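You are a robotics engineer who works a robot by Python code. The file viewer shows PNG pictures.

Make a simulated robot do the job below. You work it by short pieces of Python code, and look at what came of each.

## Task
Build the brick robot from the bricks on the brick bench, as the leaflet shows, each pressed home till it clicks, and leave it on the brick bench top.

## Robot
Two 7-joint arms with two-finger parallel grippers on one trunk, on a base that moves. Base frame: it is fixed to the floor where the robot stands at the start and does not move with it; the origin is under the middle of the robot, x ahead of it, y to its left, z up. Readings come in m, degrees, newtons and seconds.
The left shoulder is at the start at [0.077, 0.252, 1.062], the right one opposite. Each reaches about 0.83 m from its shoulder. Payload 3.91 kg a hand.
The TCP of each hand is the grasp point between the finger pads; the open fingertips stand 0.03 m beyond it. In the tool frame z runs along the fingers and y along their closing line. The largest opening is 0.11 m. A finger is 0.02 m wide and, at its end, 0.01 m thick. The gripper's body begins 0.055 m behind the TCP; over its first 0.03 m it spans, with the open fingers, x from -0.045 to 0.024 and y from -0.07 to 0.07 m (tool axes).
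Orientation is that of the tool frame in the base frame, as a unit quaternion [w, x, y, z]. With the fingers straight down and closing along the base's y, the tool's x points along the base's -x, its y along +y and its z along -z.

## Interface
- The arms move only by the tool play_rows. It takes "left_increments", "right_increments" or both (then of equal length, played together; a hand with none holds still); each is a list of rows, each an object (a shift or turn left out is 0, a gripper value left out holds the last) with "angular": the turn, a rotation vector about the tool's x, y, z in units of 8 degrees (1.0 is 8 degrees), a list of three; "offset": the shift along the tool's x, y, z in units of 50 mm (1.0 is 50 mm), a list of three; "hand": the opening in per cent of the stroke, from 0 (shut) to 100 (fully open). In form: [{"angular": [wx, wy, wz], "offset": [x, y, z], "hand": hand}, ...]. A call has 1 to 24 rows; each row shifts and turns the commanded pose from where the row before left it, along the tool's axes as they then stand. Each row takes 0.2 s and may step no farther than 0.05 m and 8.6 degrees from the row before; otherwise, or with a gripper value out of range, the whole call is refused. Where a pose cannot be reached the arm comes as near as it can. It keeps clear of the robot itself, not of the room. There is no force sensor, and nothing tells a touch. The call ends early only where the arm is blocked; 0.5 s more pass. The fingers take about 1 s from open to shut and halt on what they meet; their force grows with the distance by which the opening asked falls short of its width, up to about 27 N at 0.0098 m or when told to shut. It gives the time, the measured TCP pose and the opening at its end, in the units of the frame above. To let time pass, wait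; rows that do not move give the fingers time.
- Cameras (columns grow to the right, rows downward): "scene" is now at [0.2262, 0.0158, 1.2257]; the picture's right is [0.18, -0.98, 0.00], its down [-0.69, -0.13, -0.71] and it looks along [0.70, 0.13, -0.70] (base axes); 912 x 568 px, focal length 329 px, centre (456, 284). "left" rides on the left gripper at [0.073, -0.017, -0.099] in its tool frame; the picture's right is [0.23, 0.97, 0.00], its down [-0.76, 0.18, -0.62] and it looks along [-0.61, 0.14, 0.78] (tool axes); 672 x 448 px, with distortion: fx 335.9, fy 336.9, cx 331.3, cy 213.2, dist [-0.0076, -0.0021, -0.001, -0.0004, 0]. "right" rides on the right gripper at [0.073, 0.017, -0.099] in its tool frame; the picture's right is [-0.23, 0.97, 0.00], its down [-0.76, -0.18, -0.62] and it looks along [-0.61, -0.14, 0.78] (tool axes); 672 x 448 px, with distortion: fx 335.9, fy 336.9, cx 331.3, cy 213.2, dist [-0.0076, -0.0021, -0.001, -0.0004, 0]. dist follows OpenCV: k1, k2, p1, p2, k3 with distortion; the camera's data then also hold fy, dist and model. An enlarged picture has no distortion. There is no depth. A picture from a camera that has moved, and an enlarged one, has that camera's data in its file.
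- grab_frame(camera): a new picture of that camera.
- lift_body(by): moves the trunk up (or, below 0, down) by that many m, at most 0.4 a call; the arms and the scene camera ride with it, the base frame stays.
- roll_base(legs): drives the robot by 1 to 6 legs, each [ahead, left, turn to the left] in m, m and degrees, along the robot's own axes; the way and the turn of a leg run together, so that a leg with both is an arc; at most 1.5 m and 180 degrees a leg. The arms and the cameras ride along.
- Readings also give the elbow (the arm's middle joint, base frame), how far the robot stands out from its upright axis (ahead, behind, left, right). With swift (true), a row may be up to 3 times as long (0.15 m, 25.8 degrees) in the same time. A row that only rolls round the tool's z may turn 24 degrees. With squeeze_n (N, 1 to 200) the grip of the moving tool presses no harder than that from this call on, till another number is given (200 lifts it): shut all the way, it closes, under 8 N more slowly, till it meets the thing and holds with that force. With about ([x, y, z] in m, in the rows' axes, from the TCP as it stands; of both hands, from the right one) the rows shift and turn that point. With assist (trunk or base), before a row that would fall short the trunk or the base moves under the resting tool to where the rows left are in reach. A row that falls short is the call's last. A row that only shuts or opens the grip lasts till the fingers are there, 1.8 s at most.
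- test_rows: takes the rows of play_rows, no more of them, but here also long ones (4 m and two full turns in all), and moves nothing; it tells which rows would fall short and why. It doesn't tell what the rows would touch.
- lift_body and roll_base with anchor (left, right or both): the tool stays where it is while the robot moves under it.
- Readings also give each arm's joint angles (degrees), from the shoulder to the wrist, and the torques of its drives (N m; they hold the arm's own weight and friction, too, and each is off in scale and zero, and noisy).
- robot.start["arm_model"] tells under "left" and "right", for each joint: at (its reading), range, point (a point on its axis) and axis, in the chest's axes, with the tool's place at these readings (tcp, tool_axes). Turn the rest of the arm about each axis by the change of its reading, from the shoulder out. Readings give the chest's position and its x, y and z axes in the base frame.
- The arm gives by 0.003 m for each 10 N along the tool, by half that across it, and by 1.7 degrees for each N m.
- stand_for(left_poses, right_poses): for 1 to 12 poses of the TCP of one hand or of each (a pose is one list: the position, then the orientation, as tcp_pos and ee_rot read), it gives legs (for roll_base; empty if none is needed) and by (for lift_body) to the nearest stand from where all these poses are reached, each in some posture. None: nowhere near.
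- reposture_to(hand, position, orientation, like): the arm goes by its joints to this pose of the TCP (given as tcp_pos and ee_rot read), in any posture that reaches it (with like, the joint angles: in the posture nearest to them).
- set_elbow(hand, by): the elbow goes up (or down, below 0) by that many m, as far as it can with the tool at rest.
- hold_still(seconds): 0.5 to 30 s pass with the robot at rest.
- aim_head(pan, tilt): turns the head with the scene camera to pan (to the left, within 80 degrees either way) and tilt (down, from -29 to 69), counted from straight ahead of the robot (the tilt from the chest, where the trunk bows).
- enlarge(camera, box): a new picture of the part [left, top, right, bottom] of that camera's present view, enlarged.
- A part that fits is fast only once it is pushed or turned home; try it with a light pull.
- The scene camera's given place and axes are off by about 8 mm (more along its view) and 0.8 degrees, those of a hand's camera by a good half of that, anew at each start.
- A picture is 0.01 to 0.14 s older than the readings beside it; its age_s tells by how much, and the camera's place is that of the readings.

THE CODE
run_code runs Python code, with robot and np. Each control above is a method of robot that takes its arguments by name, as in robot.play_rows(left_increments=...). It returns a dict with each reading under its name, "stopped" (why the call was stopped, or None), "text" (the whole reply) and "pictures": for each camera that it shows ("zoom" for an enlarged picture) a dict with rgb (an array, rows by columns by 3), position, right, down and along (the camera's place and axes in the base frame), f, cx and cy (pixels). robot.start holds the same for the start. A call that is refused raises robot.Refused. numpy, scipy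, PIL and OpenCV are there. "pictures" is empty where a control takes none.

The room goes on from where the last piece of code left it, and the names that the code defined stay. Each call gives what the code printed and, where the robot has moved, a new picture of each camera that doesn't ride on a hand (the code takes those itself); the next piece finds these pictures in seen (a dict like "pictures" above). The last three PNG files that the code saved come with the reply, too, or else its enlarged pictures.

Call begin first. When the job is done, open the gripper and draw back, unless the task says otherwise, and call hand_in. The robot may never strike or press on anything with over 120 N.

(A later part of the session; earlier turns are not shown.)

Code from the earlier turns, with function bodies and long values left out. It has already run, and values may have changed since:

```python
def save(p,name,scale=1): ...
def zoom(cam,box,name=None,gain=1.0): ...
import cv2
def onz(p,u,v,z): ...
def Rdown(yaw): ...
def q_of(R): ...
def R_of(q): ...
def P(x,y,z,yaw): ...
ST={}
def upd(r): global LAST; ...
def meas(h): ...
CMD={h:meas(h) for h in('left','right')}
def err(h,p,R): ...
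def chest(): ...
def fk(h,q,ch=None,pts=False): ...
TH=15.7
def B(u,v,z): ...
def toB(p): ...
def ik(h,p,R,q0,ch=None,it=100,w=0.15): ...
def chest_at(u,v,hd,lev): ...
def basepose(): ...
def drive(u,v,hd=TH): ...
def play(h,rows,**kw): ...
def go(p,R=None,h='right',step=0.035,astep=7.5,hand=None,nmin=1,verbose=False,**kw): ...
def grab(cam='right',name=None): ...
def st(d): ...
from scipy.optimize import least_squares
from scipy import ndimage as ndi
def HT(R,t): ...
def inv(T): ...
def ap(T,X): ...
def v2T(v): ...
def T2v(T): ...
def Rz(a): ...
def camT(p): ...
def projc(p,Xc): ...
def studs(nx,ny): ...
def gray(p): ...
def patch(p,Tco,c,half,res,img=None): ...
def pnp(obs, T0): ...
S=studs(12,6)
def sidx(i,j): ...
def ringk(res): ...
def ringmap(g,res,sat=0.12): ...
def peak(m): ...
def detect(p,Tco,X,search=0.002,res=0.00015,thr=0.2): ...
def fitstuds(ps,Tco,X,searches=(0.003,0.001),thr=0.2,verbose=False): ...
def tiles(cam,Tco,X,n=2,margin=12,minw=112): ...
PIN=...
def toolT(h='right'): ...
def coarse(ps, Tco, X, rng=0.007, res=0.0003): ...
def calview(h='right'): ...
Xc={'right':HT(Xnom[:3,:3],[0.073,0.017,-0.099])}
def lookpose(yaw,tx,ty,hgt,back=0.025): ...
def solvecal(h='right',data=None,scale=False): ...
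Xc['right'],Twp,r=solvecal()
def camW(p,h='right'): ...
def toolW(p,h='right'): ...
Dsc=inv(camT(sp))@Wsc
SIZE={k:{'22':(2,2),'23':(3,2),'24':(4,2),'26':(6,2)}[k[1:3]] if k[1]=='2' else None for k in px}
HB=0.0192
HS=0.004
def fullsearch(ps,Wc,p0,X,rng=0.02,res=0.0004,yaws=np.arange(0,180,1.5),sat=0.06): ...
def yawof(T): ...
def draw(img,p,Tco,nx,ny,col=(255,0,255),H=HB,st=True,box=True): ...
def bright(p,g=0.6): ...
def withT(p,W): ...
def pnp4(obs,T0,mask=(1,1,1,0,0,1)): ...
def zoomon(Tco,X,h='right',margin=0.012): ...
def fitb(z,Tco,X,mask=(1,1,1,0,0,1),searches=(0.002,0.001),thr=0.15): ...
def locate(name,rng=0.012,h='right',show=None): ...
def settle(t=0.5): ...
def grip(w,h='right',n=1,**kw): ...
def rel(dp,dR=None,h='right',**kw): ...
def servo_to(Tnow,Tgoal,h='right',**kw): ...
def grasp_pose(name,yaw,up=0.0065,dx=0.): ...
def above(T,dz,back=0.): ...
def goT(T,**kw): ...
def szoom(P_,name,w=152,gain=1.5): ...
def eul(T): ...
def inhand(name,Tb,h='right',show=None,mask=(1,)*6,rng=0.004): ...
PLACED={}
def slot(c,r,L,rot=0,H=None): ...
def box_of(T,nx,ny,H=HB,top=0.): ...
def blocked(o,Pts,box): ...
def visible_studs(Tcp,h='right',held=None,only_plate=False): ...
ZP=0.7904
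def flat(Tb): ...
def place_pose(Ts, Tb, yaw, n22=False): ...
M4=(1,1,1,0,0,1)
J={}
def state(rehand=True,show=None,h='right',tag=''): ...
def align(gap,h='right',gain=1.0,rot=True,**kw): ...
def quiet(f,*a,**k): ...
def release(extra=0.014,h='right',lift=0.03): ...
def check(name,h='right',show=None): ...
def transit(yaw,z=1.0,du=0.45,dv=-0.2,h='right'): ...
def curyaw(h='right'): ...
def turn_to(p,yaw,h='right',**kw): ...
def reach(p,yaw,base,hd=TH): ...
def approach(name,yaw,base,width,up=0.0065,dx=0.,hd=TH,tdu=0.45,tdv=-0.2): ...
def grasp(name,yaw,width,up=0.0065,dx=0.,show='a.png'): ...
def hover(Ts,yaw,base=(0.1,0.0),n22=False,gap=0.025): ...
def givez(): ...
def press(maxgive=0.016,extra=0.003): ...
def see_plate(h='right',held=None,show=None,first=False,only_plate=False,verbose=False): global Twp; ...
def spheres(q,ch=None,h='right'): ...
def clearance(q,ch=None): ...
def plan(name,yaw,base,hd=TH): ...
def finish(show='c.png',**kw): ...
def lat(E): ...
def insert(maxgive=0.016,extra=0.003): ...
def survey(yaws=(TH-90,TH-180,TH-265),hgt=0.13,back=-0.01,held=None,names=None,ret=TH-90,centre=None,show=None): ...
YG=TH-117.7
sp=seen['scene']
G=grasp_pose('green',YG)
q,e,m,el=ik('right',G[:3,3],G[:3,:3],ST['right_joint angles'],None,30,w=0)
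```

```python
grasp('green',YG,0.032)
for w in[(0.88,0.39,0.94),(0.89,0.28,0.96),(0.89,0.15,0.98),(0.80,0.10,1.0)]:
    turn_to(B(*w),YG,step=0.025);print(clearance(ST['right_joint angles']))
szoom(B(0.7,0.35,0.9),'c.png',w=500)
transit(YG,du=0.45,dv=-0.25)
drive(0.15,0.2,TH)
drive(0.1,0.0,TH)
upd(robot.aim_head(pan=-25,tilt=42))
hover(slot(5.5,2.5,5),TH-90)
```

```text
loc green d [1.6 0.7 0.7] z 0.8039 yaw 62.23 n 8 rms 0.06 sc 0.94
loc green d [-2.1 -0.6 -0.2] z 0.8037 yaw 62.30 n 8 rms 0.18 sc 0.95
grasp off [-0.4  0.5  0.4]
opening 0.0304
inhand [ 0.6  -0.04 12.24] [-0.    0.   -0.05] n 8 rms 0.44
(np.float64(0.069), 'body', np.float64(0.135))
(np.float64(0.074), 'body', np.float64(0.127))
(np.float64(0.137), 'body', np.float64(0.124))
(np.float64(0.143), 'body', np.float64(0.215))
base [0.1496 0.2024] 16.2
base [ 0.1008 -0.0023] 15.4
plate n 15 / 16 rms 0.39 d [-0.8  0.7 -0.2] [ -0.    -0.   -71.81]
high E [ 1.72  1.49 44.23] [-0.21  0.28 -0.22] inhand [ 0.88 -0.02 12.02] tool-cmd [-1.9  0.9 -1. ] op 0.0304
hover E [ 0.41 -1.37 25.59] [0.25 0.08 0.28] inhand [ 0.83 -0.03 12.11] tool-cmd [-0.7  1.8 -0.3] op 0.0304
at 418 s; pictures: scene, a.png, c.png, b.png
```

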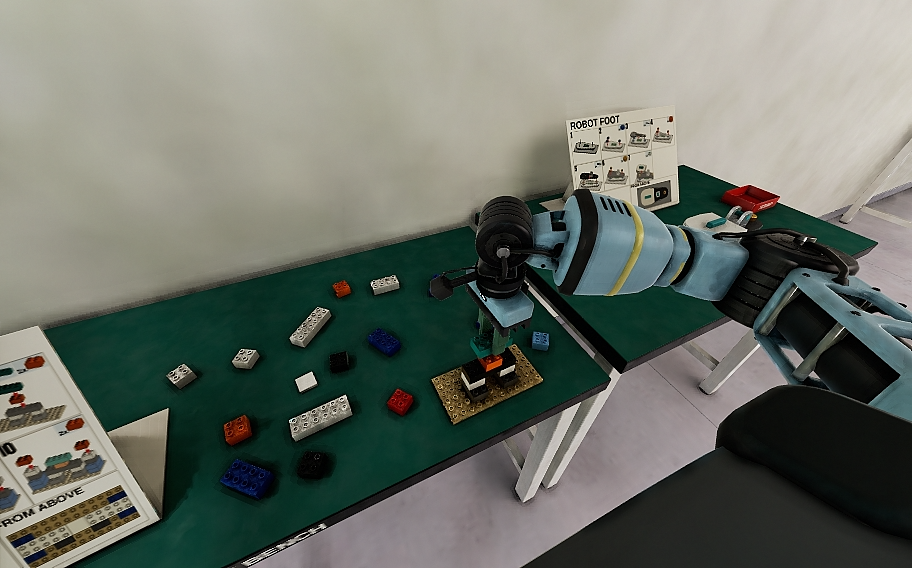

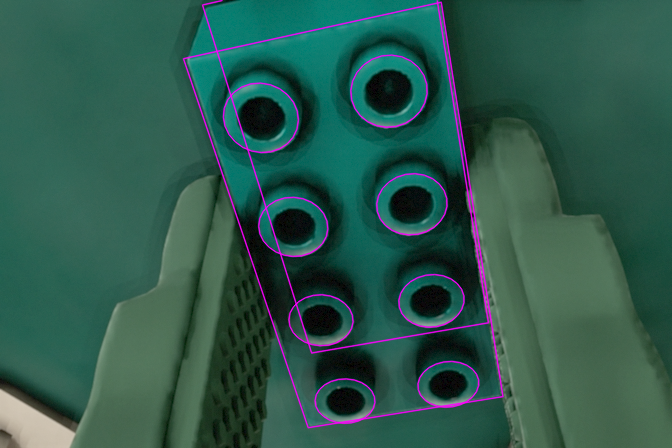

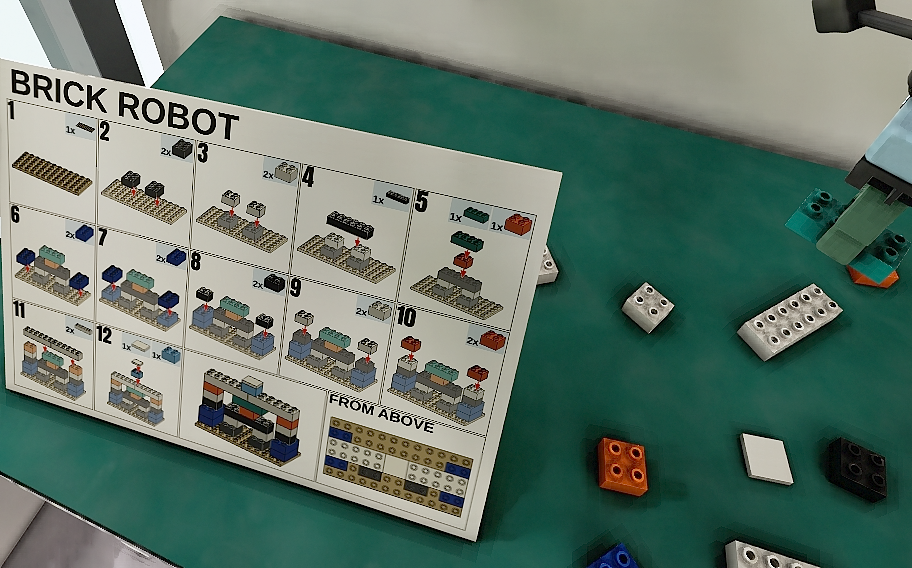

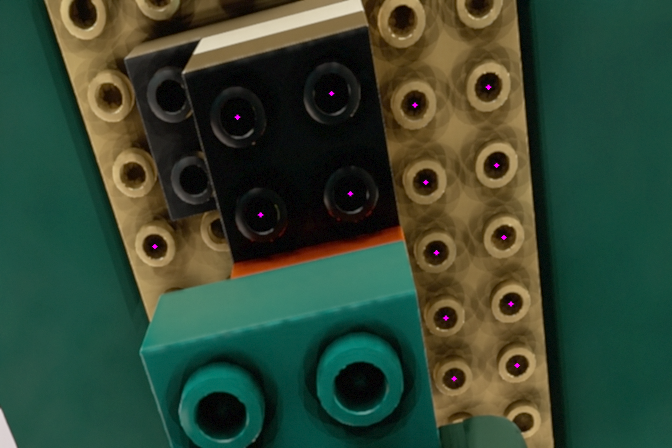

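```python
def pnp_prior(obs,T0,Tprior,sig=0.15,stilt=0.12):
    def f(v):
        T=T0@v2T(v);r=np.concatenate([((projc(p,ap(T,X))-uv)/p['f']*1000/sig).ravel() for p,X,uv in obs])
        r=np.sign(r)*np.sqrt(2*2.0*(np.sqrt(4+r*r)-2))
        return np.r_[r,np.degrees((Tprior[:3,:3].T@T[:3,2])[:2])/stilt]
    s=least_squares(f,np.zeros(6),x_scale=[1e-3]*3+[1e-2]*3)
    T=T0@v2T(s.x);return T,np.concatenate([((projc(p,ap(T,X))-uv)/p['f']*1000).ravel() for p,X,uv in obs])
def see_plate(h='right',held=None,show=None,first=False,only_plate=False,verbose=False):
    global Twp
    T0=inv(toolT(h)@Xc[h])@Twp
    X,own=visible_studs(T0,h,held,only_plate)
    p=PIN[h];uv=projc(p,ap(T0,X));lo=np.clip(uv.min(0)-22,0,None);hi=np.minimum(uv.max(0)+22,[672,448])
    ps=[zoom(h,[int(lo[0]),int(lo[1]),int(hi[0]),int(hi[1])])]
    T0=inv(camW(ps[0],h))@Twp;Tpr=T0.copy()
    if first and (own==-1).sum()>3: T0,sc=coarse(ps,T0,X[own==-1],rng=0.007)
    for s_ in(0.003,0.001):
        k,uv,sc=detect(ps[0],T0,X,s_,thr=0.45)
        if len(k)<4: raise RuntimeError('few plate studs')
        T0,res=pnp_prior([(ps[0],X[k],uv)],T0,Tpr)
    W=camW(ps[0],h)@T0
    if verbose or res.std()>0.6 or len(k)<8: print('plate n',len(k),'/',len(X),'rms %.2f'%res.std(),'d',((W[:3,3]-Twp[:3,3])*1000).round(1),eul(W).round(2))
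    Twp=HT(Rz(yawof(W)),[W[0,3],W[1,3],ZP]) if np.linalg.norm(W[:2,3]-Twp[:2,3])>0.0015 or abs(yawof(W)-yawof(Twp))>0.3 else Twp
    if show:
        im=bright(ps[0],0.7)
        for u in uv: cv2.circle(im,(int(u[0]*16),int(u[1]*16)),32,(255,0,255),-1,cv2.LINE_AA,4)
        save(im,show)
    return Xc[h]@T0
inhand('green',J['Tb']);state();state()
finish()
```

```text
inhand [ 0.34 -0.13 12.88] [-0.22  0.78 -0.06] n 8 rms 0.35
 E [ 0.16 -1.49 25.95] [ 0.33 -0.1   0.21] inhand [ 0.82 -0.03 12.11] tool-cmd [-0.5  1.6  0.1] op 0.0304
 E [ 0.17 -1.5  25.96] [ 0.33 -0.1   0.21] inhand [ 0.82 -0.03 12.11] tool-cmd [-0.5  1.6  0.1] op 0.0304
10 E [-1.06  0.29  9.44] [-0.09 -0.22 -0.1 ] inhand [ 0.82 -0.03 12.1 ] tool-cmd [-0.4  0.5 -0.5] op 0.0304
6 E [-0.08 -0.2   6.53] [-0.1  -0.27 -0.16] inhand [ 0.82 -0.03 12.11] tool-cmd [-0.3  0.8  0. ] op 0.0304
3 E [0.31 0.07 4.05] [-0.11 -0.32 -0.15] inhand [ 0.81 -0.03 12.11] tool-cmd [-0.6  1.   0.7] op 0.0304
slide E [0.33 0.08 3.95] [-0.13 -0.28 -0.15] inhand [ 0.8  -0.04 12.13] tool-cmd [-0.9  1.5  1.1] op 0.0304
slide E [ 0.32 -0.    3.76] [-0.04 -0.33 -0.12] inhand [ 0.83 -0.03 12.09] tool-cmd [-1.1  1.9  1.4] op 0.0304
slide E [0.27 0.03 3.74] [-0.08 -0.42 -0.11] inhand [ 0.83 -0.03 12.09] tool-cmd [-1.2  2.3  1.8] op 0.0304
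slide E [ 0.27 -0.02  3.76] [-0.01 -0.48 -0.08] inhand [ 0.84 -0.03 12.08] tool-cmd [-1.4  2.7  1.8] op 0.0304
slide E [ 0.24 -0.04  3.74] [-0.   -0.49 -0.08] inhand [ 0.82 -0.03 12.09] tool-cmd [-1.5  3.2  1.8] op 0.0304
p0 E [0.21 0.   3.5 ] [-0.11 -0.53 -0.09] inhand [ 0.84 -0.03 12.07] tool-cmd [-1.5  3.2  4.1] op 0.0304
p1 E [0.14 0.04 2.17] [-0.21 -0.65 -0.04] inhand [ 0.84 -0.03 12.08] tool-cmd [-1.6  3.1  5.3] op 0.0304
p2 E [0.18 0.12 0.6 ] [-0.3 -0.6 -0.1] inhand [ 0.82 -0.03 12.1 ] tool-cmd [-1.7  3.1  6.2] op 0.0304
p3 E [0.19 0.13 0.59] [-0.28 -0.6  -0.11] inhand [ 0.82 -0.03 12.1 ] tool-cmd [-1.7  3.1  8.7] op 0.0304
p4 E [0.19 0.1  0.52] [-0.3  -0.59 -0.09] inhand [ 0.83 -0.02 12.06] tool-cmd [-1.7  3.1 11.1] op 0.0304
p5 E [0.18 0.1  0.53] [-0.5  -0.61 -0.06] inhand [ 0.84  0.   12.  ] tool-cmd [-1.7  3.  13.5] op 0.0304
p6 E [0.17 0.08 0.44] [-0.55 -0.5  -0.03] inhand [ 0.77 -0.01 12.01] tool-cmd [-1.7  3.1 16. ] op 0.0304
p7 E [0.07 0.06 0.22] [-0.49 -0.41 -0.02] inhand [ 0.63 -0.02 11.16] tool-cmd [-1.7  3.2 17.4] op 0.0302
more E [0.08 0.07 0.28] [-0.55 -0.4  -0.02] inhand [ 0.62 -0.01 11.03] tool-cmd [-1.7  3.2 20.3] op 0.0302
unload E [0.04 0.06 0.32] [-0.47 -0.41 -0.03] inhand [ 0.62 -0.   11.04] tool-cmd [-1.7  3.2  0.7] op 0.0302
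home True
check green [0.06 0.03 0.04] yaw 0.04 n 8 rms 0.15
at 440 s; pictures: scene, a.png, c.png
```

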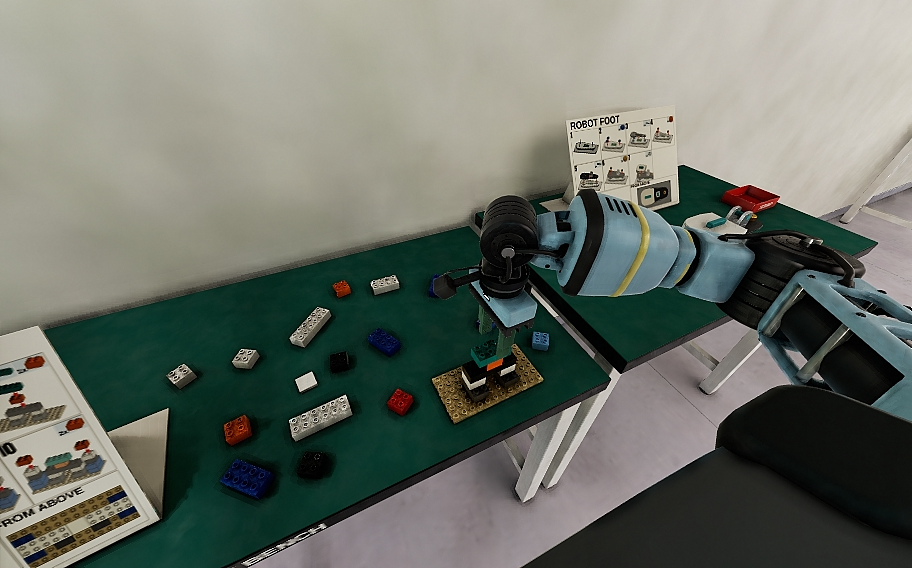

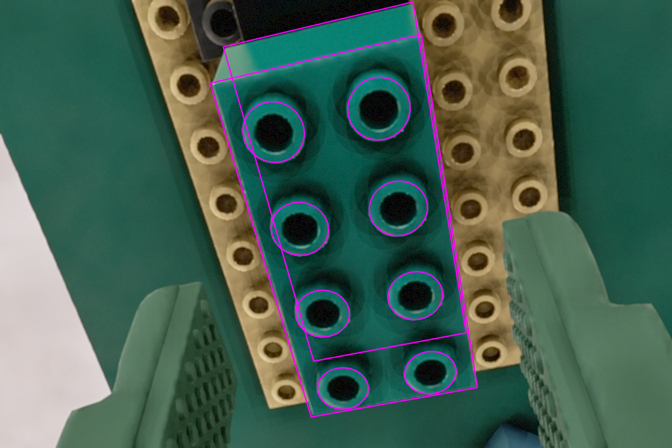

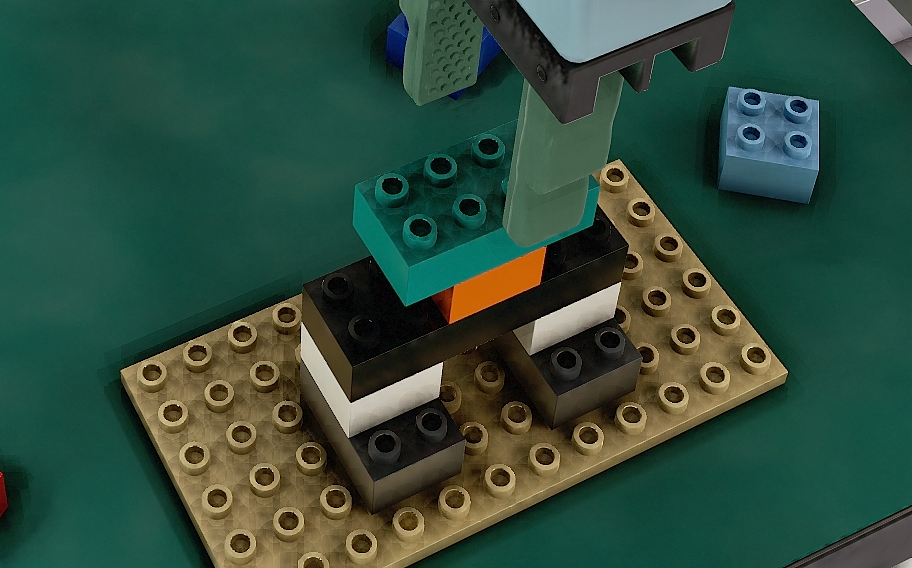

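```python
go(CMD['right'][0]+[0,0,0.08]);turn_to(B(0.60,-0.06,1.14),TH-100)
upd(robot.aim_head(pan=-10,tilt=5));settle()
T=toolT();z=szoom(ap(T,[0,0,-0.06]),'x.png',w=400)
Wc=camT(z)@Dsc;im=bright(z)
def line(im,z,Tc,Pts,col): cv2.polylines(im,[(projc(z,ap(Tc,np.array(Pts)))*16).astype(np.int32)],False,col,1,cv2.LINE_AA,4)
Tc=inv(Wc)@T
for zz in(-0.055,-0.065,-0.075,-0.085,-0.1,-0.12): line(im,z,Tc,[[-0.06,0,zz],[0.1,0,zz]],(255,0,255))
for xx in(-0.055,-0.045,-0.035,0,0.024,0.073): line(im,z,Tc,[[xx,0,0.03],[xx,0,-0.15]],(255,255,0))
save(im,'a.png');print(ap(inv(T),Wc[:3,3]),ST['right_joint angles'])
```

```text
[-0.0117 -0.301  -0.258 ] [132.4, 18.0, -85.3, 85.2, -73.9, 101.3, -10.6]
at 445 s; pictures: scene, x.png, a.png
```

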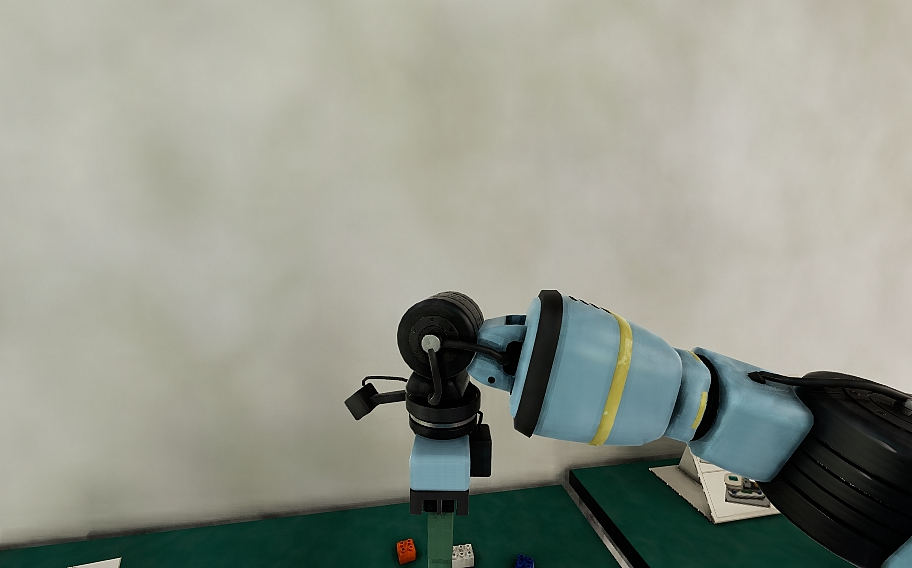

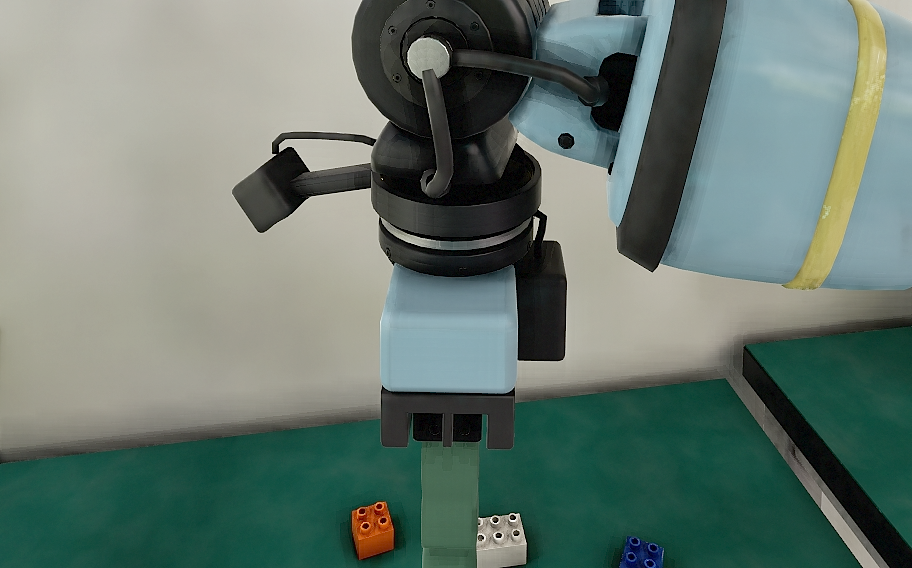

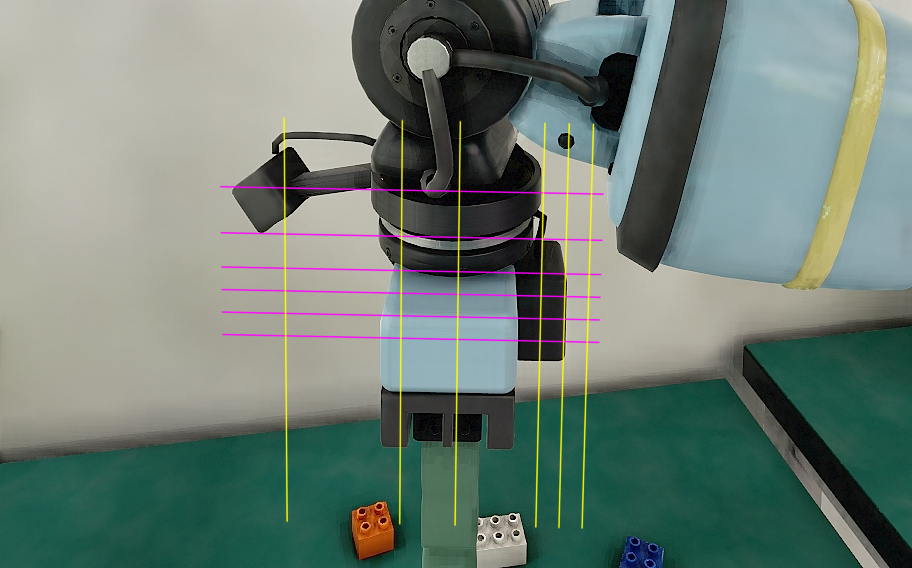

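```python
def hmask():
    Tb=J['Tb'];nx=SIZE[J['name']][0]
    return (1,1,1,0,1,1) if nx>=4 and abs(Tb[0,0])>0.7 else M4
def state(rehand=True,show=None,h='right',tag=''):
    name=J['name']
    Tp=see_plate(h,held=(J['Tb'],SIZE[name]),show=show)
    if rehand: J['Tb']=quiet(inhand,name,J['Tb'],h,mask=hmask(),rng=0.003) if name!='tile' else fit_tile_hand(J['Tb'])
    Tb=J['Tb'];E=inv(J['Ts'])@inv(Tp)@Tb
    Tt=Twp@inv(Tp);J['Tt']=Tt;J['E']=E
    print('%-6s'%tag,'E',(E[:3,3]*1000).round(2),eul(E).round(2),'inhand',(Tb[:3,3]*1000).round(1),'give %.1f'%(givez()*1000))
    return E
def press(maxgive=0.015,extra=0.003):
    z0=J['Tb'][2,3];ok=False
    for i in range(12):
        rel([0,0,-0.0025]);settle();E=state(tag='p%d'%i)
        if E[2,3]<0.0007: ok=True;break
        if givez()>maxgive or z0-J['Tb'][2,3]>0.002 or (givez()>0.004 and E[2,3]>0.0039): break
    if ok:
        for i in range(3):
            e0=E[2,3];rel([0,0,-extra]);settle();E=state(tag='more')
            if e0-E[2,3]<0.00015 or givez()>maxgive: break
    rel([0,0,givez()-0.0007],step=0.005);settle();E=state(tag='unload')
    return ok and E[2,3]<0.0008
upd(robot.aim_head(pan=-25,tilt=42))
transit(TH-60.7)
approach('b24b',TH-60.7,(0.1,0.0),0.064)
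grasp('b24b',TH-60.7,0.064,dx=0.003)
hover(slot(0.5,2.5,1,90),TH-90)
szoom(J['Tt'][:3,3]-[0,0,0.0],'c.png',w=200);
```

```text
ik [100.   3. -93.  39. -96.  77. -82.] err 0.0000 margin 26 elbow [ 0.48 -0.24  1.08]
ik [116.   8. -95.  51. -86.  87. -77.] err 0.0000 margin 28 elbow [ 0.49 -0.27  1.17]
loc b24b d [-0.4 -0.1 -0. ] z 0.8032 yaw 28.95 n 8 rms 0.07 sc 0.95
loc b24b d [0.3 0.4 0.3] z 0.8035 yaw 28.89 n 8 rms 0.16 sc 0.92
grasp off [-0.4  0.6 -0.5]
opening 0.0624
inhand [-2.44 -0.11 13.87] [  0.     0.   -89.96] n 8 rms 0.34
plate n 14 / 14 rms 0.42 d [ 0.4 -2.3  0.6] [  0.09  -0.06 -71.74]
high   E [ 0.2   3.01 44.84] [ 0.06  0.   -0.17] inhand [-2.3 -0.2 13.8] give -0.3
plate n 6 / 6 rms 0.13 d [0.5 1.4 0.1] [  0.07   0.15 -71.79]
hover  E [-0.6  -0.4  25.01] [-0.06 -0.02  0.29] inhand [-2.3 -0.1 13.8] give -0.3
at 467 s; pictures: scene, a.png, b.png, c.png
```

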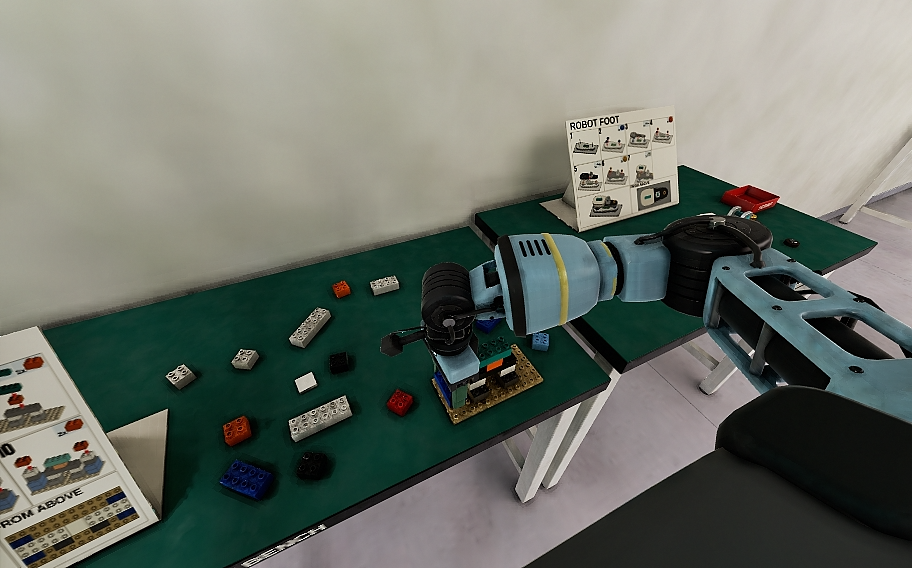

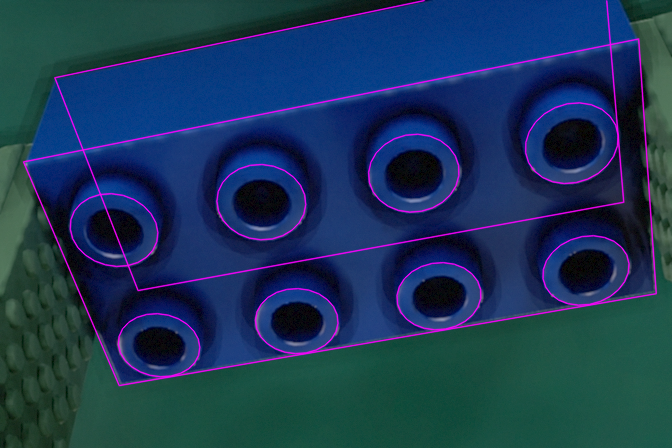

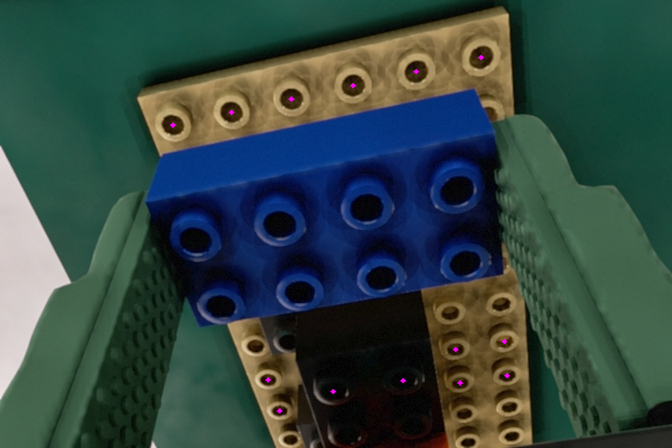

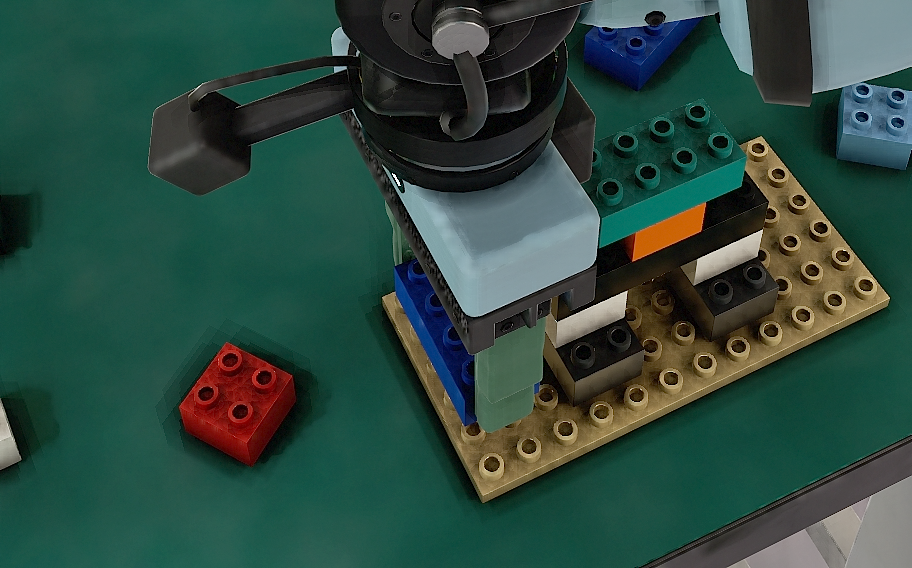

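```python
align(0.010,step=0.01)
p=grab('right');z=zoom('right',[220,70,480,290]);T0=inv(camW(z))@Twp
X,own=visible_studs(T0,'right',(J['Tb'],SIZE[J['name']]))
im=bright(z,0.7)
for u in projc(z,ap(T0,X)): cv2.circle(im,(int(u[0]),int(u[1])),3,(255,0,255),-1)
save(im,'a.png',1.3);print(len(X))
szoom(meas('right')[0]+[0,0,0.03],'c.png',w=152);
```

```text
4
at 468 s; pictures: scene, a.png, c.png
```

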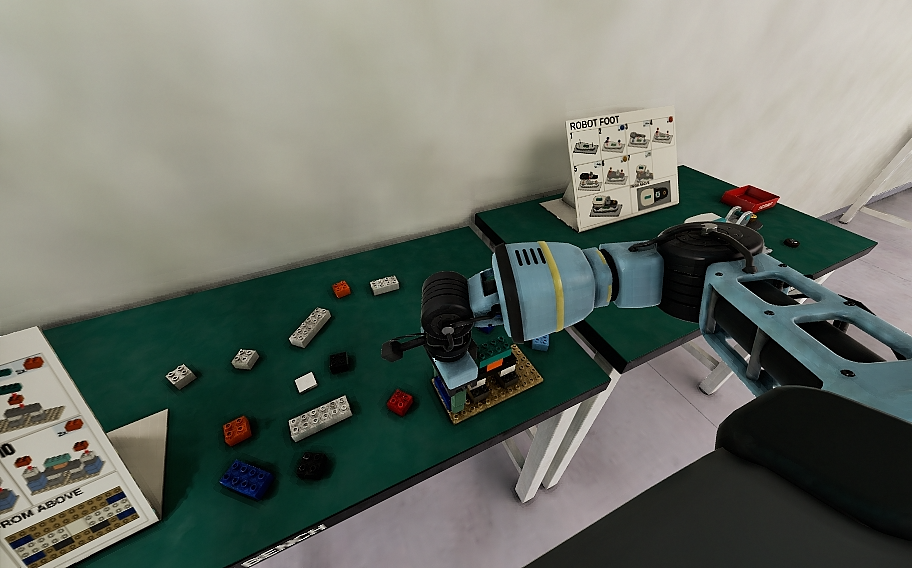

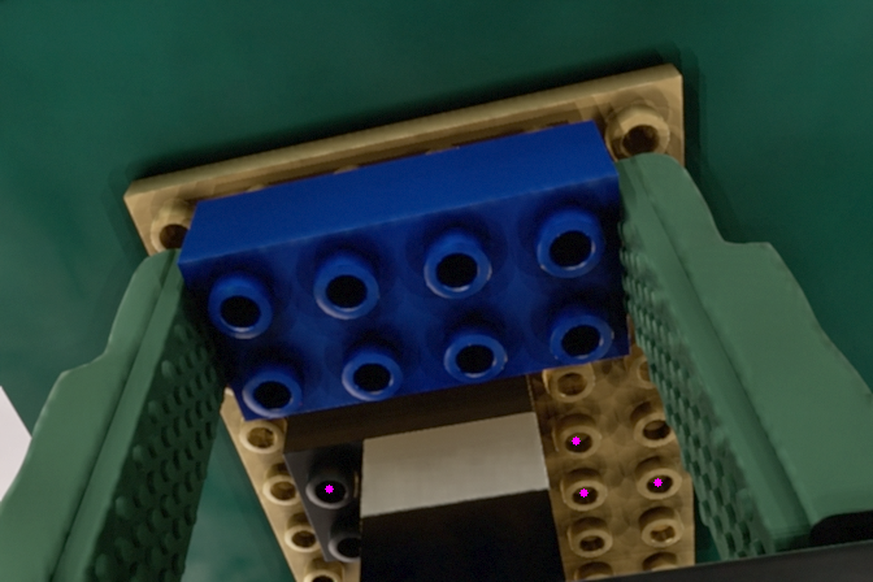

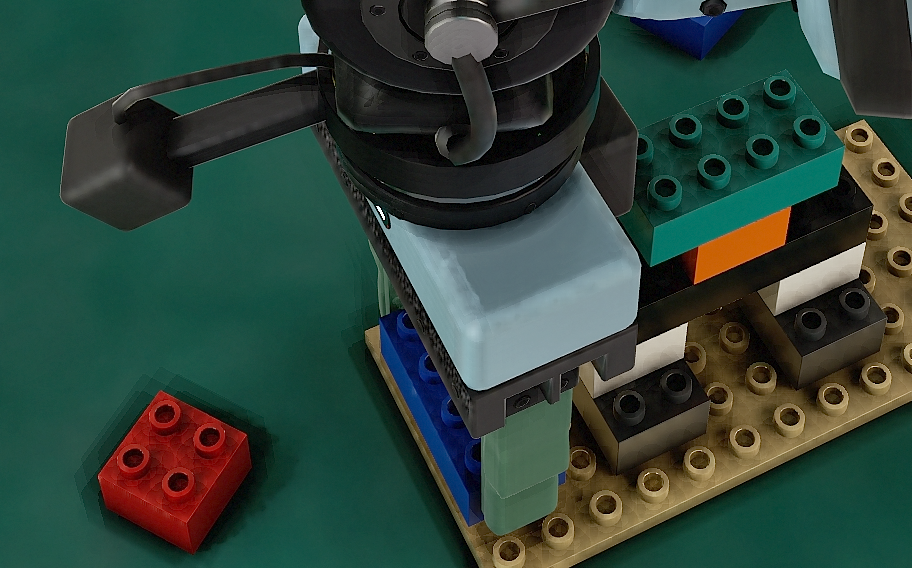

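```python
def visible_studs(Tcp,h='right',held=None,only_plate=False):
    pts=[S];own=[np.full(len(S),-1)];boxes=[]
    for i,(k,(T,nx,ny,H)) in enumerate(PLACED.items()):
        boxes.append((i,box_of(T,nx,ny,H,top=-HS if k=='tile' else -0.002)))
        if k!='tile' and not only_plate: x=ap(T,studs(nx,ny));pts.append(x);own.append(np.full(len(x),i))
    pts=np.vstack(pts);own=np.concatenate(own);Tpc=inv(Tcp);o=Tpc[:3,3]
    if h=='right':
        Tpt=Tpc@inv(Xc[h]);w=ST[h+'_opening']/2+0.0007
        for lo,hi in [([-.0095,w,-.06],[.0095,w+.010,.0295]),([-.0095,-w-.010,-.06],[.0095,-w,.0295]),([-.0095,w,-.06],[.0095,w+.017,.008]),([-.0095,-w-.017,-.06],[.0095,-w,.008])]:
            boxes.append((-5,(inv(Tpt),np.array(lo),np.array(hi))))
        if held is not None: boxes.append((-5,box_of(Tpt@held[0],*held[1],H=0.0064 if J.get('name')=='tile' else HB,top=-HS+0.001)))
    ok=np.ones(len(pts),bool);m=0.0036
    for i,b in boxes:
        for d in [(0,0),(m,0),(-m,0),(0,m),(0,-m)]:
            ok&=~(blocked(o,pts+[d[0],d[1],0],b)&(own!=i))
    uv=projc(PIN[h],ap(Tcp,pts));ok&=(uv[:,0]>8)&(uv[:,0]<PIN[h]['W']-8)&(uv[:,1]>8)&(uv[:,1]<PIN[h]['H']-8)&(ap(Tcp,pts)[:,2]>0.03)
    if h=='right': ok&=uv[:,1]<338+(uv[:,0]-60)*(257-338)/590-6
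    return pts[ok],own[ok]
see_plate(held=(J['Tb'],SIZE[J['name']]),show='a.png',verbose=True)
state();state()
```

```text
plate n 7 / 7 rms 0.30 d [0.1 0.2 0.7] [ -0.03   0.05 -71.79]
plate n 7 / 7 rms 0.29 d [0.1 0.2 0.7] [ -0.01   0.06 -71.78]
       E [ 0.1   0.49 10.15] [-0.04  0.05 -0.21] inhand [-2.3 -0.1 13.7] give -0.2
plate n 7 / 7 rms 0.29 d [0.1 0.2 0.7] [ -0.02   0.06 -71.79]
       E [ 0.08  0.48 10.14] [-0.04  0.04 -0.19] inhand [-2.3 -0.1 13.7] give -0.2
at 468 s; pictures: a.png
```

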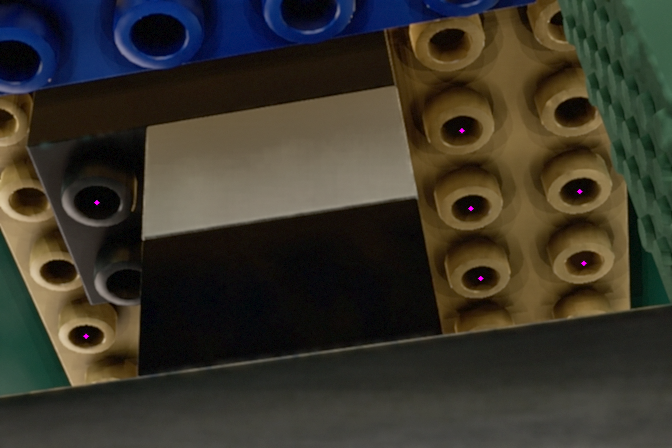

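```python
PE=dict(hx=0.0959,hy=0.0479,zt=-HS,zb=-HS-0.0064)
def plate_edges(Tcp):
    o=inv(Tcp)[:3,3];E_=[]
    for sgn in(-1,1):
        zz=PE['zb'] if sgn*o[0]>PE['hx'] else PE['zt']
        for y in np.linspace(-0.044,0.044,12): E_.append(([sgn*PE['hx'],y,zz],[sgn,0,0],[0,1,0],'x%+d'%sgn+('b' if zz==PE['zb'] else 't')))
        zz=PE['zb'] if sgn*o[1]>PE['hy'] else PE['zt']
        for x in np.linspace(-0.093,0.093,48): E_.append(([x,sgn*PE['hy'],zz],[0,sgn,0],[1,0,0],'y%+d'%sgn+('b' if zz==PE['zb'] else 't')))
    return E_
def edge_obs(p,Tcp,rng=0.0015):
    if 'rg' not in p: a=p['rgb'].astype(np.float32);p['rg']=a[...,0]
    a=p['rgb'].astype(np.float32);out=[];t=np.arange(-rng-0.001,rng+0.00101,0.00005);H,W=a.shape[:2]
    for c,n,tg,nm in plate_edges(Tcp):
        c,n,tg=map(np.array,(c,n,tg))
        Q=c+t[None,:,None]*n+np.linspace(-0.001,0.001,5)[:,None,None]*tg
        Qc=ap(Tcp,Q)
        if Qc[...,2].min()<0.03: continue
        uv=projc(p,Qc).astype(np.float32)
        if uv.min()<1 or uv[...,0].max()>W-2 or uv[...,1].max()>H-2: continue
        pr=cv2.remap(a,uv[...,0],uv[...,1],cv2.INTER_LINEAR).mean(0)
        ins,outs=pr[:12].mean(0),pr[-12:].mean(0)
        if not(ins[0]>ins[1]>ins[2]*1.25 and ins[0]>35 and outs[0]<0.3*ins[0] and outs[0]<0.45*outs[1]+4): continue
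        g=-ndi.gaussian_filter1d(pr[:,0],3,order=1);i=g[15:-15].argmax()+15
        if g[i]<0.02*ins[0]: continue
        d=t[i]+0.00005*0.5*(g[i-1]-g[i+1])/(g[i-1]-2*g[i]+g[i+1]-1e-9)
        u0=projc(p,ap(Tcp,c+d*n));u1=projc(p,ap(Tcp,c+d*n+tg*0.001));e=(u1-u0)/np.linalg.norm(u1-u0)
        out.append((c,u0,np.array([-e[1],e[0]]),nm,d))
    return out
def edge_report(p,T0):
    eo=edge_obs(p,T0)
    for nm in sorted({e[3] for e in eo}):
        d=np.array([e[4] for e in eo if e[3]==nm])*1000;print('  ',nm,len(d),np.median(d).round(2),d.std().round(2))
for dz in(0.06,-0.025):
    rel([0,0,dz],step=0.02);settle()
    Tp=see_plate(held=(J['Tb'],SIZE[J['name']]),verbose=True);T0=inv(Xc['right'])@Tp
    z=zoomon(T0,S[S[:,0]<0],margin=0.015);edge_report(z,T0)
save(z,'a.png')
```

```text
plate n 23 / 25 rms 0.13 d [ 0.6 -0.5 -0.2] [ -0.11  -0.02 -71.73]
   x-1b 12 -1.86 0.05
   y+1t 16 0.04 0.06
   y-1t 7 -0.13 0.01
plate n 22 / 22 rms 0.38 d [-1.3  0.1 -0.4] [ -0.07   0.09 -71.82]
   x-1b 12 -0.25 0.01
   y+1t 15 0.01 0.37
   y-1t 9 -0.14 0.01
at 471 s; pictures: scene, a.png
```

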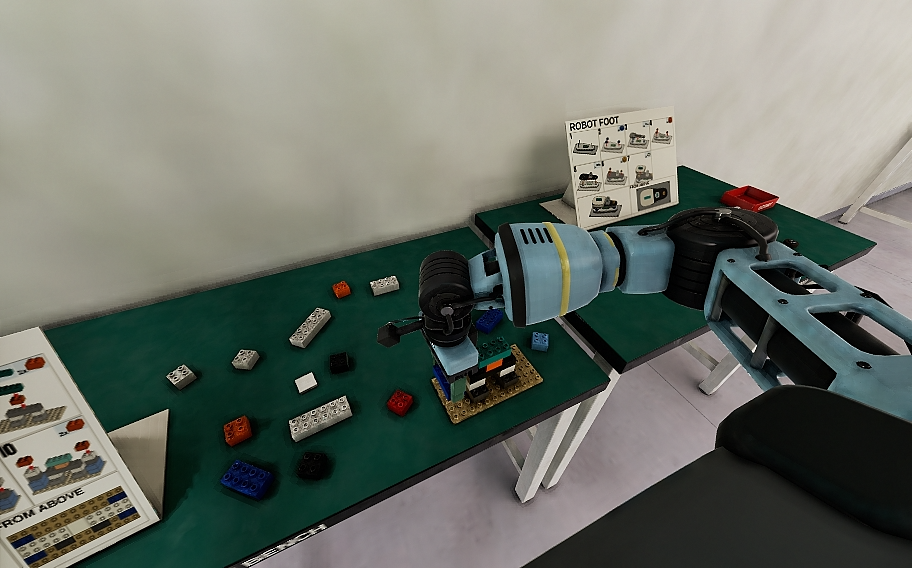

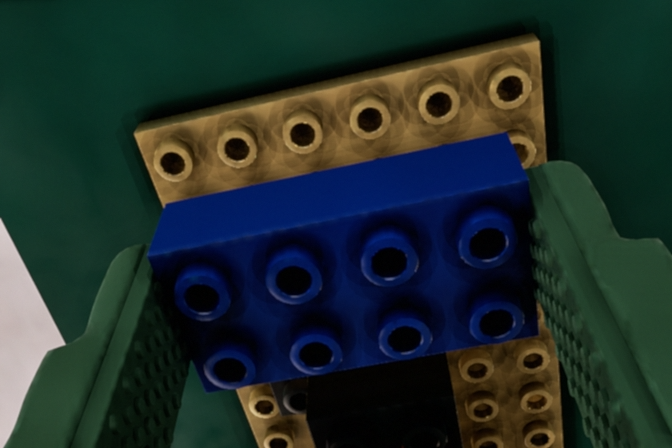

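```python
PE.update(hx=0.0959-0.00025,hy=0.0479-0.00006)
def pnp_prior(obs,T0,Tprior,sig=0.2,stilt=0.12,eobs=()):
    def raw(T):
        r=[((projc(p,ap(T,X))-uv)/p['f']*1000).ravel() for p,X,uv in obs]
        for p,eo in eobs:
            if eo: r.append(0.6*((projc(p,ap(T,np.array([e[0] for e in eo])))-np.array([e[1] for e in eo]))*np.array([e[2] for e in eo])).sum(1)/p['f']*1000)
        return np.concatenate(r)
    def f(v):
        T=T0@v2T(v);r=raw(T)/sig
        r=np.sign(r)*np.sqrt(2*2.0*(np.sqrt(4+r*r)-2))
        return np.r_[r,np.degrees((Tprior[:3,:3].T@T[:3,2])[:2])/stilt]
    s=least_squares(f,np.zeros(6),x_scale=[1e-3]*3+[1e-2]*3)
    T=T0@v2T(s.x);return T,raw(T)
def see_plate(h='right',held=None,show=None,first=False,only_plate=False,verbose=False):
    global Twp
    T0=inv(toolT(h)@Xc[h])@Twp
    X,own=visible_studs(T0,h,held,only_plate)
    p=PIN[h];uv=projc(p,ap(T0,X));lo=np.clip(uv.min(0)-22,0,None);hi=np.minimum(uv.max(0)+22,[672,448])
    ps=[zoom(h,[int(lo[0]),int(lo[1]),int(hi[0]),int(hi[1])])]
    T0=inv(camW(ps[0],h))@Twp;Tpr=T0.copy()
    o=inv(T0)[:3,3];ze=None
    if abs(o[0])>0.11 and abs(o[1])<0.04:
        ze=zoomon(T0,S[S[:,0]*np.sign(o[0])>0.05],h,margin=0.014)
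    if first and (own==-1).sum()>3: T0,sc=coarse(ps,T0,X[own==-1],rng=0.007)
    ne=0
    for it,s_ in enumerate((0.003,0.001,0.001)[:2+(ze is not None)]):
        k,uv,sc=detect(ps[0],T0,X,s_,thr=0.45)
        if len(k)<3: raise RuntimeError('few plate studs')
        eobs=[(z,edge_obs(z,T0,0.001)) for z in(ze,ps[0])] if ze is not None and it>0 else []
        ne=sum(len(e) for z,e in eobs)
        T0,res=pnp_prior([(ps[0],X[k],uv)],T0,Tpr,eobs=eobs)
    W=camW(ps[0],h)@T0
    if verbose or res.std()>0.6 or len(k)+ne/3<8: print('plate n',len(k),'/',len(X),'edges',ne,'rms %.2f'%res.std(),'d',((W[:3,3]-Twp[:3,3])*1000).round(1),eul(W).round(2))
    Twp=HT(Rz(yawof(W)),[W[0,3],W[1,3],ZP]) if np.linalg.norm(W[:2,3]-Twp[:2,3])>0.0015 or abs(yawof(W)-yawof(Twp))>0.3 else Twp
    if show:
        im=bright(ps[0],0.7)
        for u in uv: cv2.circle(im,(int(u[0]*16),int(u[1]*16)),32,(255,0,255),-1,cv2.LINE_AA,4)
        save(im,show)
    return Xc[h]@T0
state();align(0.02,step=0.015);state();align(0.012)
see_plate(held=(J['Tb'],SIZE[J['name']]),verbose=True);state()
finish()
```

```text
E [ 0.8   0.96 45.55] [ 0.03  0.08 -0.23] inhand [-2.3 -0.2 13.7] give 0.3
       E [ 0.27 -0.24 19.9 ] [ 0.03 -0.05  0.33] inhand [-2.3 -0.2 13.8] give 0.2
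plate n 8 / 8 edges 62 rms 0.26 d [-0.4 -0.5 -0.3] [ -0.1   -0.12 -71.87]
       E [-0.58  0.21 11.6 ] [ 0.04 -0.02 -0.17] inhand [-2.3 -0.1 13.7] give -0.3
10     E [ 0.17 -0.08 10.19] [ 0.02  0.05 -0.17] inhand [-2.3 -0.1 13.7] give -0.1
6      E [ 0.11 -0.01  6.11] [-0.    0.02 -0.17] inhand [-2.3 -0.1 13.7] give 0.0
3      E [ 0.06 -0.02  4.1 ] [ 0.    0.01 -0.18] inhand [-2.3 -0.1 13.7] give 0.7
slide  E [-0.05 -0.07  3.67] [ 0.   -0.01 -0.02] inhand [-2.3 -0.1 13.7] give 0.8
p0     E [-0.06 -0.02  3.34] [-0.07 -0.07  0.05] inhand [-2.3 -0.1 13.7] give 2.9
plate n 9 / 9 edges 41 rms 0.60 d [-0.1 -1.   0.1] [ -0.    -0.08 -71.72]
p1     E [-0.06 -0.02  3.17] [-0.1  -0.09  0.05] inhand [-2.3 -0.1 13.7] give 5.3
plate n 9 / 9 edges 42 rms 0.65 d [-0.1 -1.1  0.2] [  0.03  -0.06 -71.74]
p2     E [-0.04  0.04  2.95] [-0.18 -0.09  0.05] inhand [-2.2 -0.1 13.6] give 7.5
plate n 8 / 8 edges 43 rms 0.69 d [ 0.4  0.1 -0.4] [  0.07   0.02 -71.79]
p3     E [-0.04  0.05  2.73] [-0.21 -0.11  0.04] inhand [-2.3 -0.1 13.6] give 9.8
p4     E [-0.03  0.08 -0.01] [-0.2  -0.07  0.04] inhand [-2.2 -0.1 13.6] give 9.5
more   E [-0.03  0.1  -0.01] [-0.2  -0.07  0.04] inhand [-2.2 -0.1 13.6] give 12.5
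unload E [-0.03  0.07 -0.01] [-0.17 -0.06  0.05] inhand [-2.2 -0.1 13.6] give 0.7
home True
check b24b [-0.04  0.1   0.08] yaw 0.05 n 8 rms 0.08
at 488 s; pictures: scene, a.png, c.png
```

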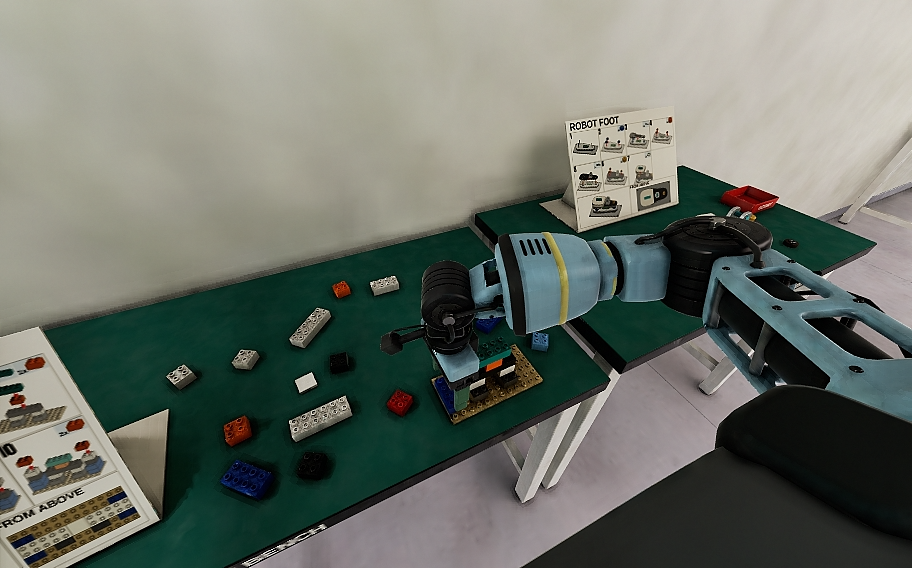

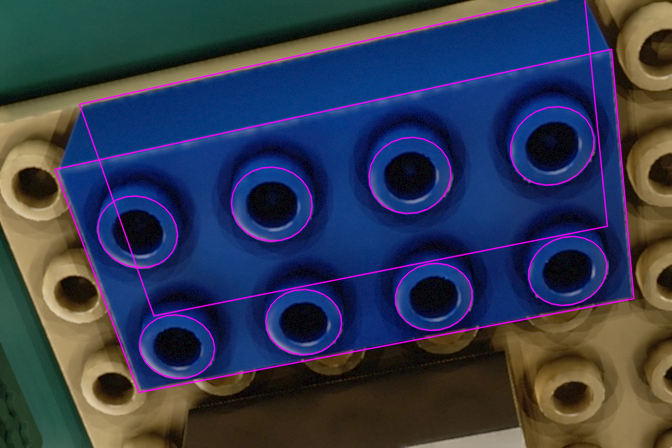

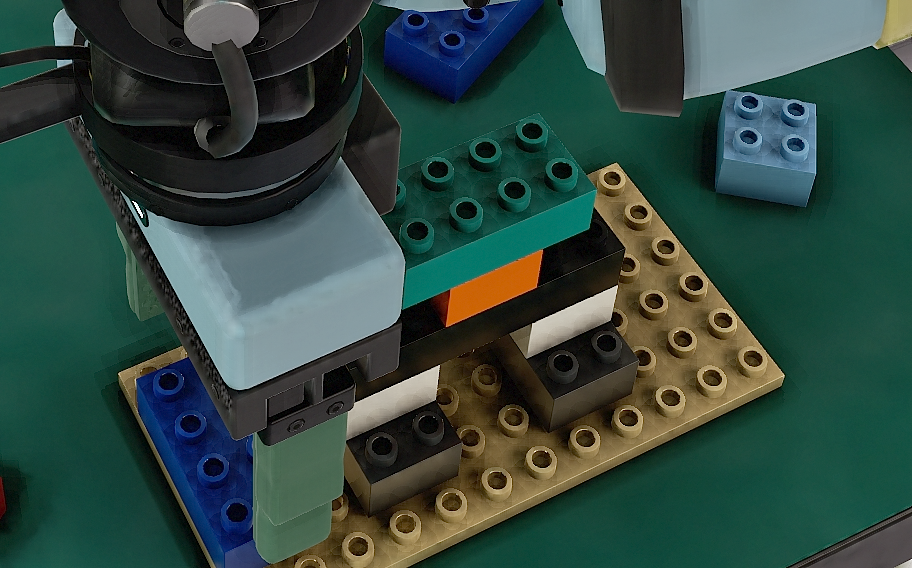

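```python
approach('b24c',TH-150.7,(0.1,0.0),0.064)
grasp('b24c',TH-150.7,0.064,dx=0.003)
hover(slot(10.5,2.5,1,90),TH-270)
print(ST['right_joint angles'])
szoom(J['Tt'][:3,3]-[0,0,0.0],'c.png',w=200);
```

```text
ik [ 99.  37. -91.  64. -97.  76.  -1.] err 0.0000 margin 39 elbow [ 0.43 -0.43  1.09]
ik [116.  41. -94.  72. -88.  88.   2.] err 0.0000 margin 27 elbow [ 0.43 -0.45  1.17]
loc b24c d [-0.6  0.5  0.3] z 0.8035 yaw 118.89 n 8 rms 0.06 sc 0.95
loc b24c d [ 0.5 -0.4 -0.7] z 0.8028 yaw 118.85 n 8 rms 0.21 sc 0.94
grasp off [ 0.3 -0.3 -0.3]
opening 0.0625
inhand [-3.05 -0.07 13.45] [ 0.    0.   90.26] n 8 rms 0.39
plate n 19 / 23 edges 85 rms 0.61 d [-0.3 -0.5  0.2] [  0.04   0.01 -71.82]
plate n 20 / 23 edges 85 rms 0.68 d [-0.3 -0.5  0.2] [  0.07  -0.02 -71.83]
high   E [ 2.45  1.91 44.07] [-0.21 -0.09 -0.05] inhand [-2.8 -0.  13.3] give -1.1
hover  E [-0.41 -1.67 25.58] [ 0.17 -0.31 -0.1 ] inhand [-2.7 -0.  13.2] give -0.6
[103.8, 57.8, -98.4, 102.8, -99.4, 74.3, 134.5]
at 508 s; pictures: scene, a.png, b.png, c.png
```

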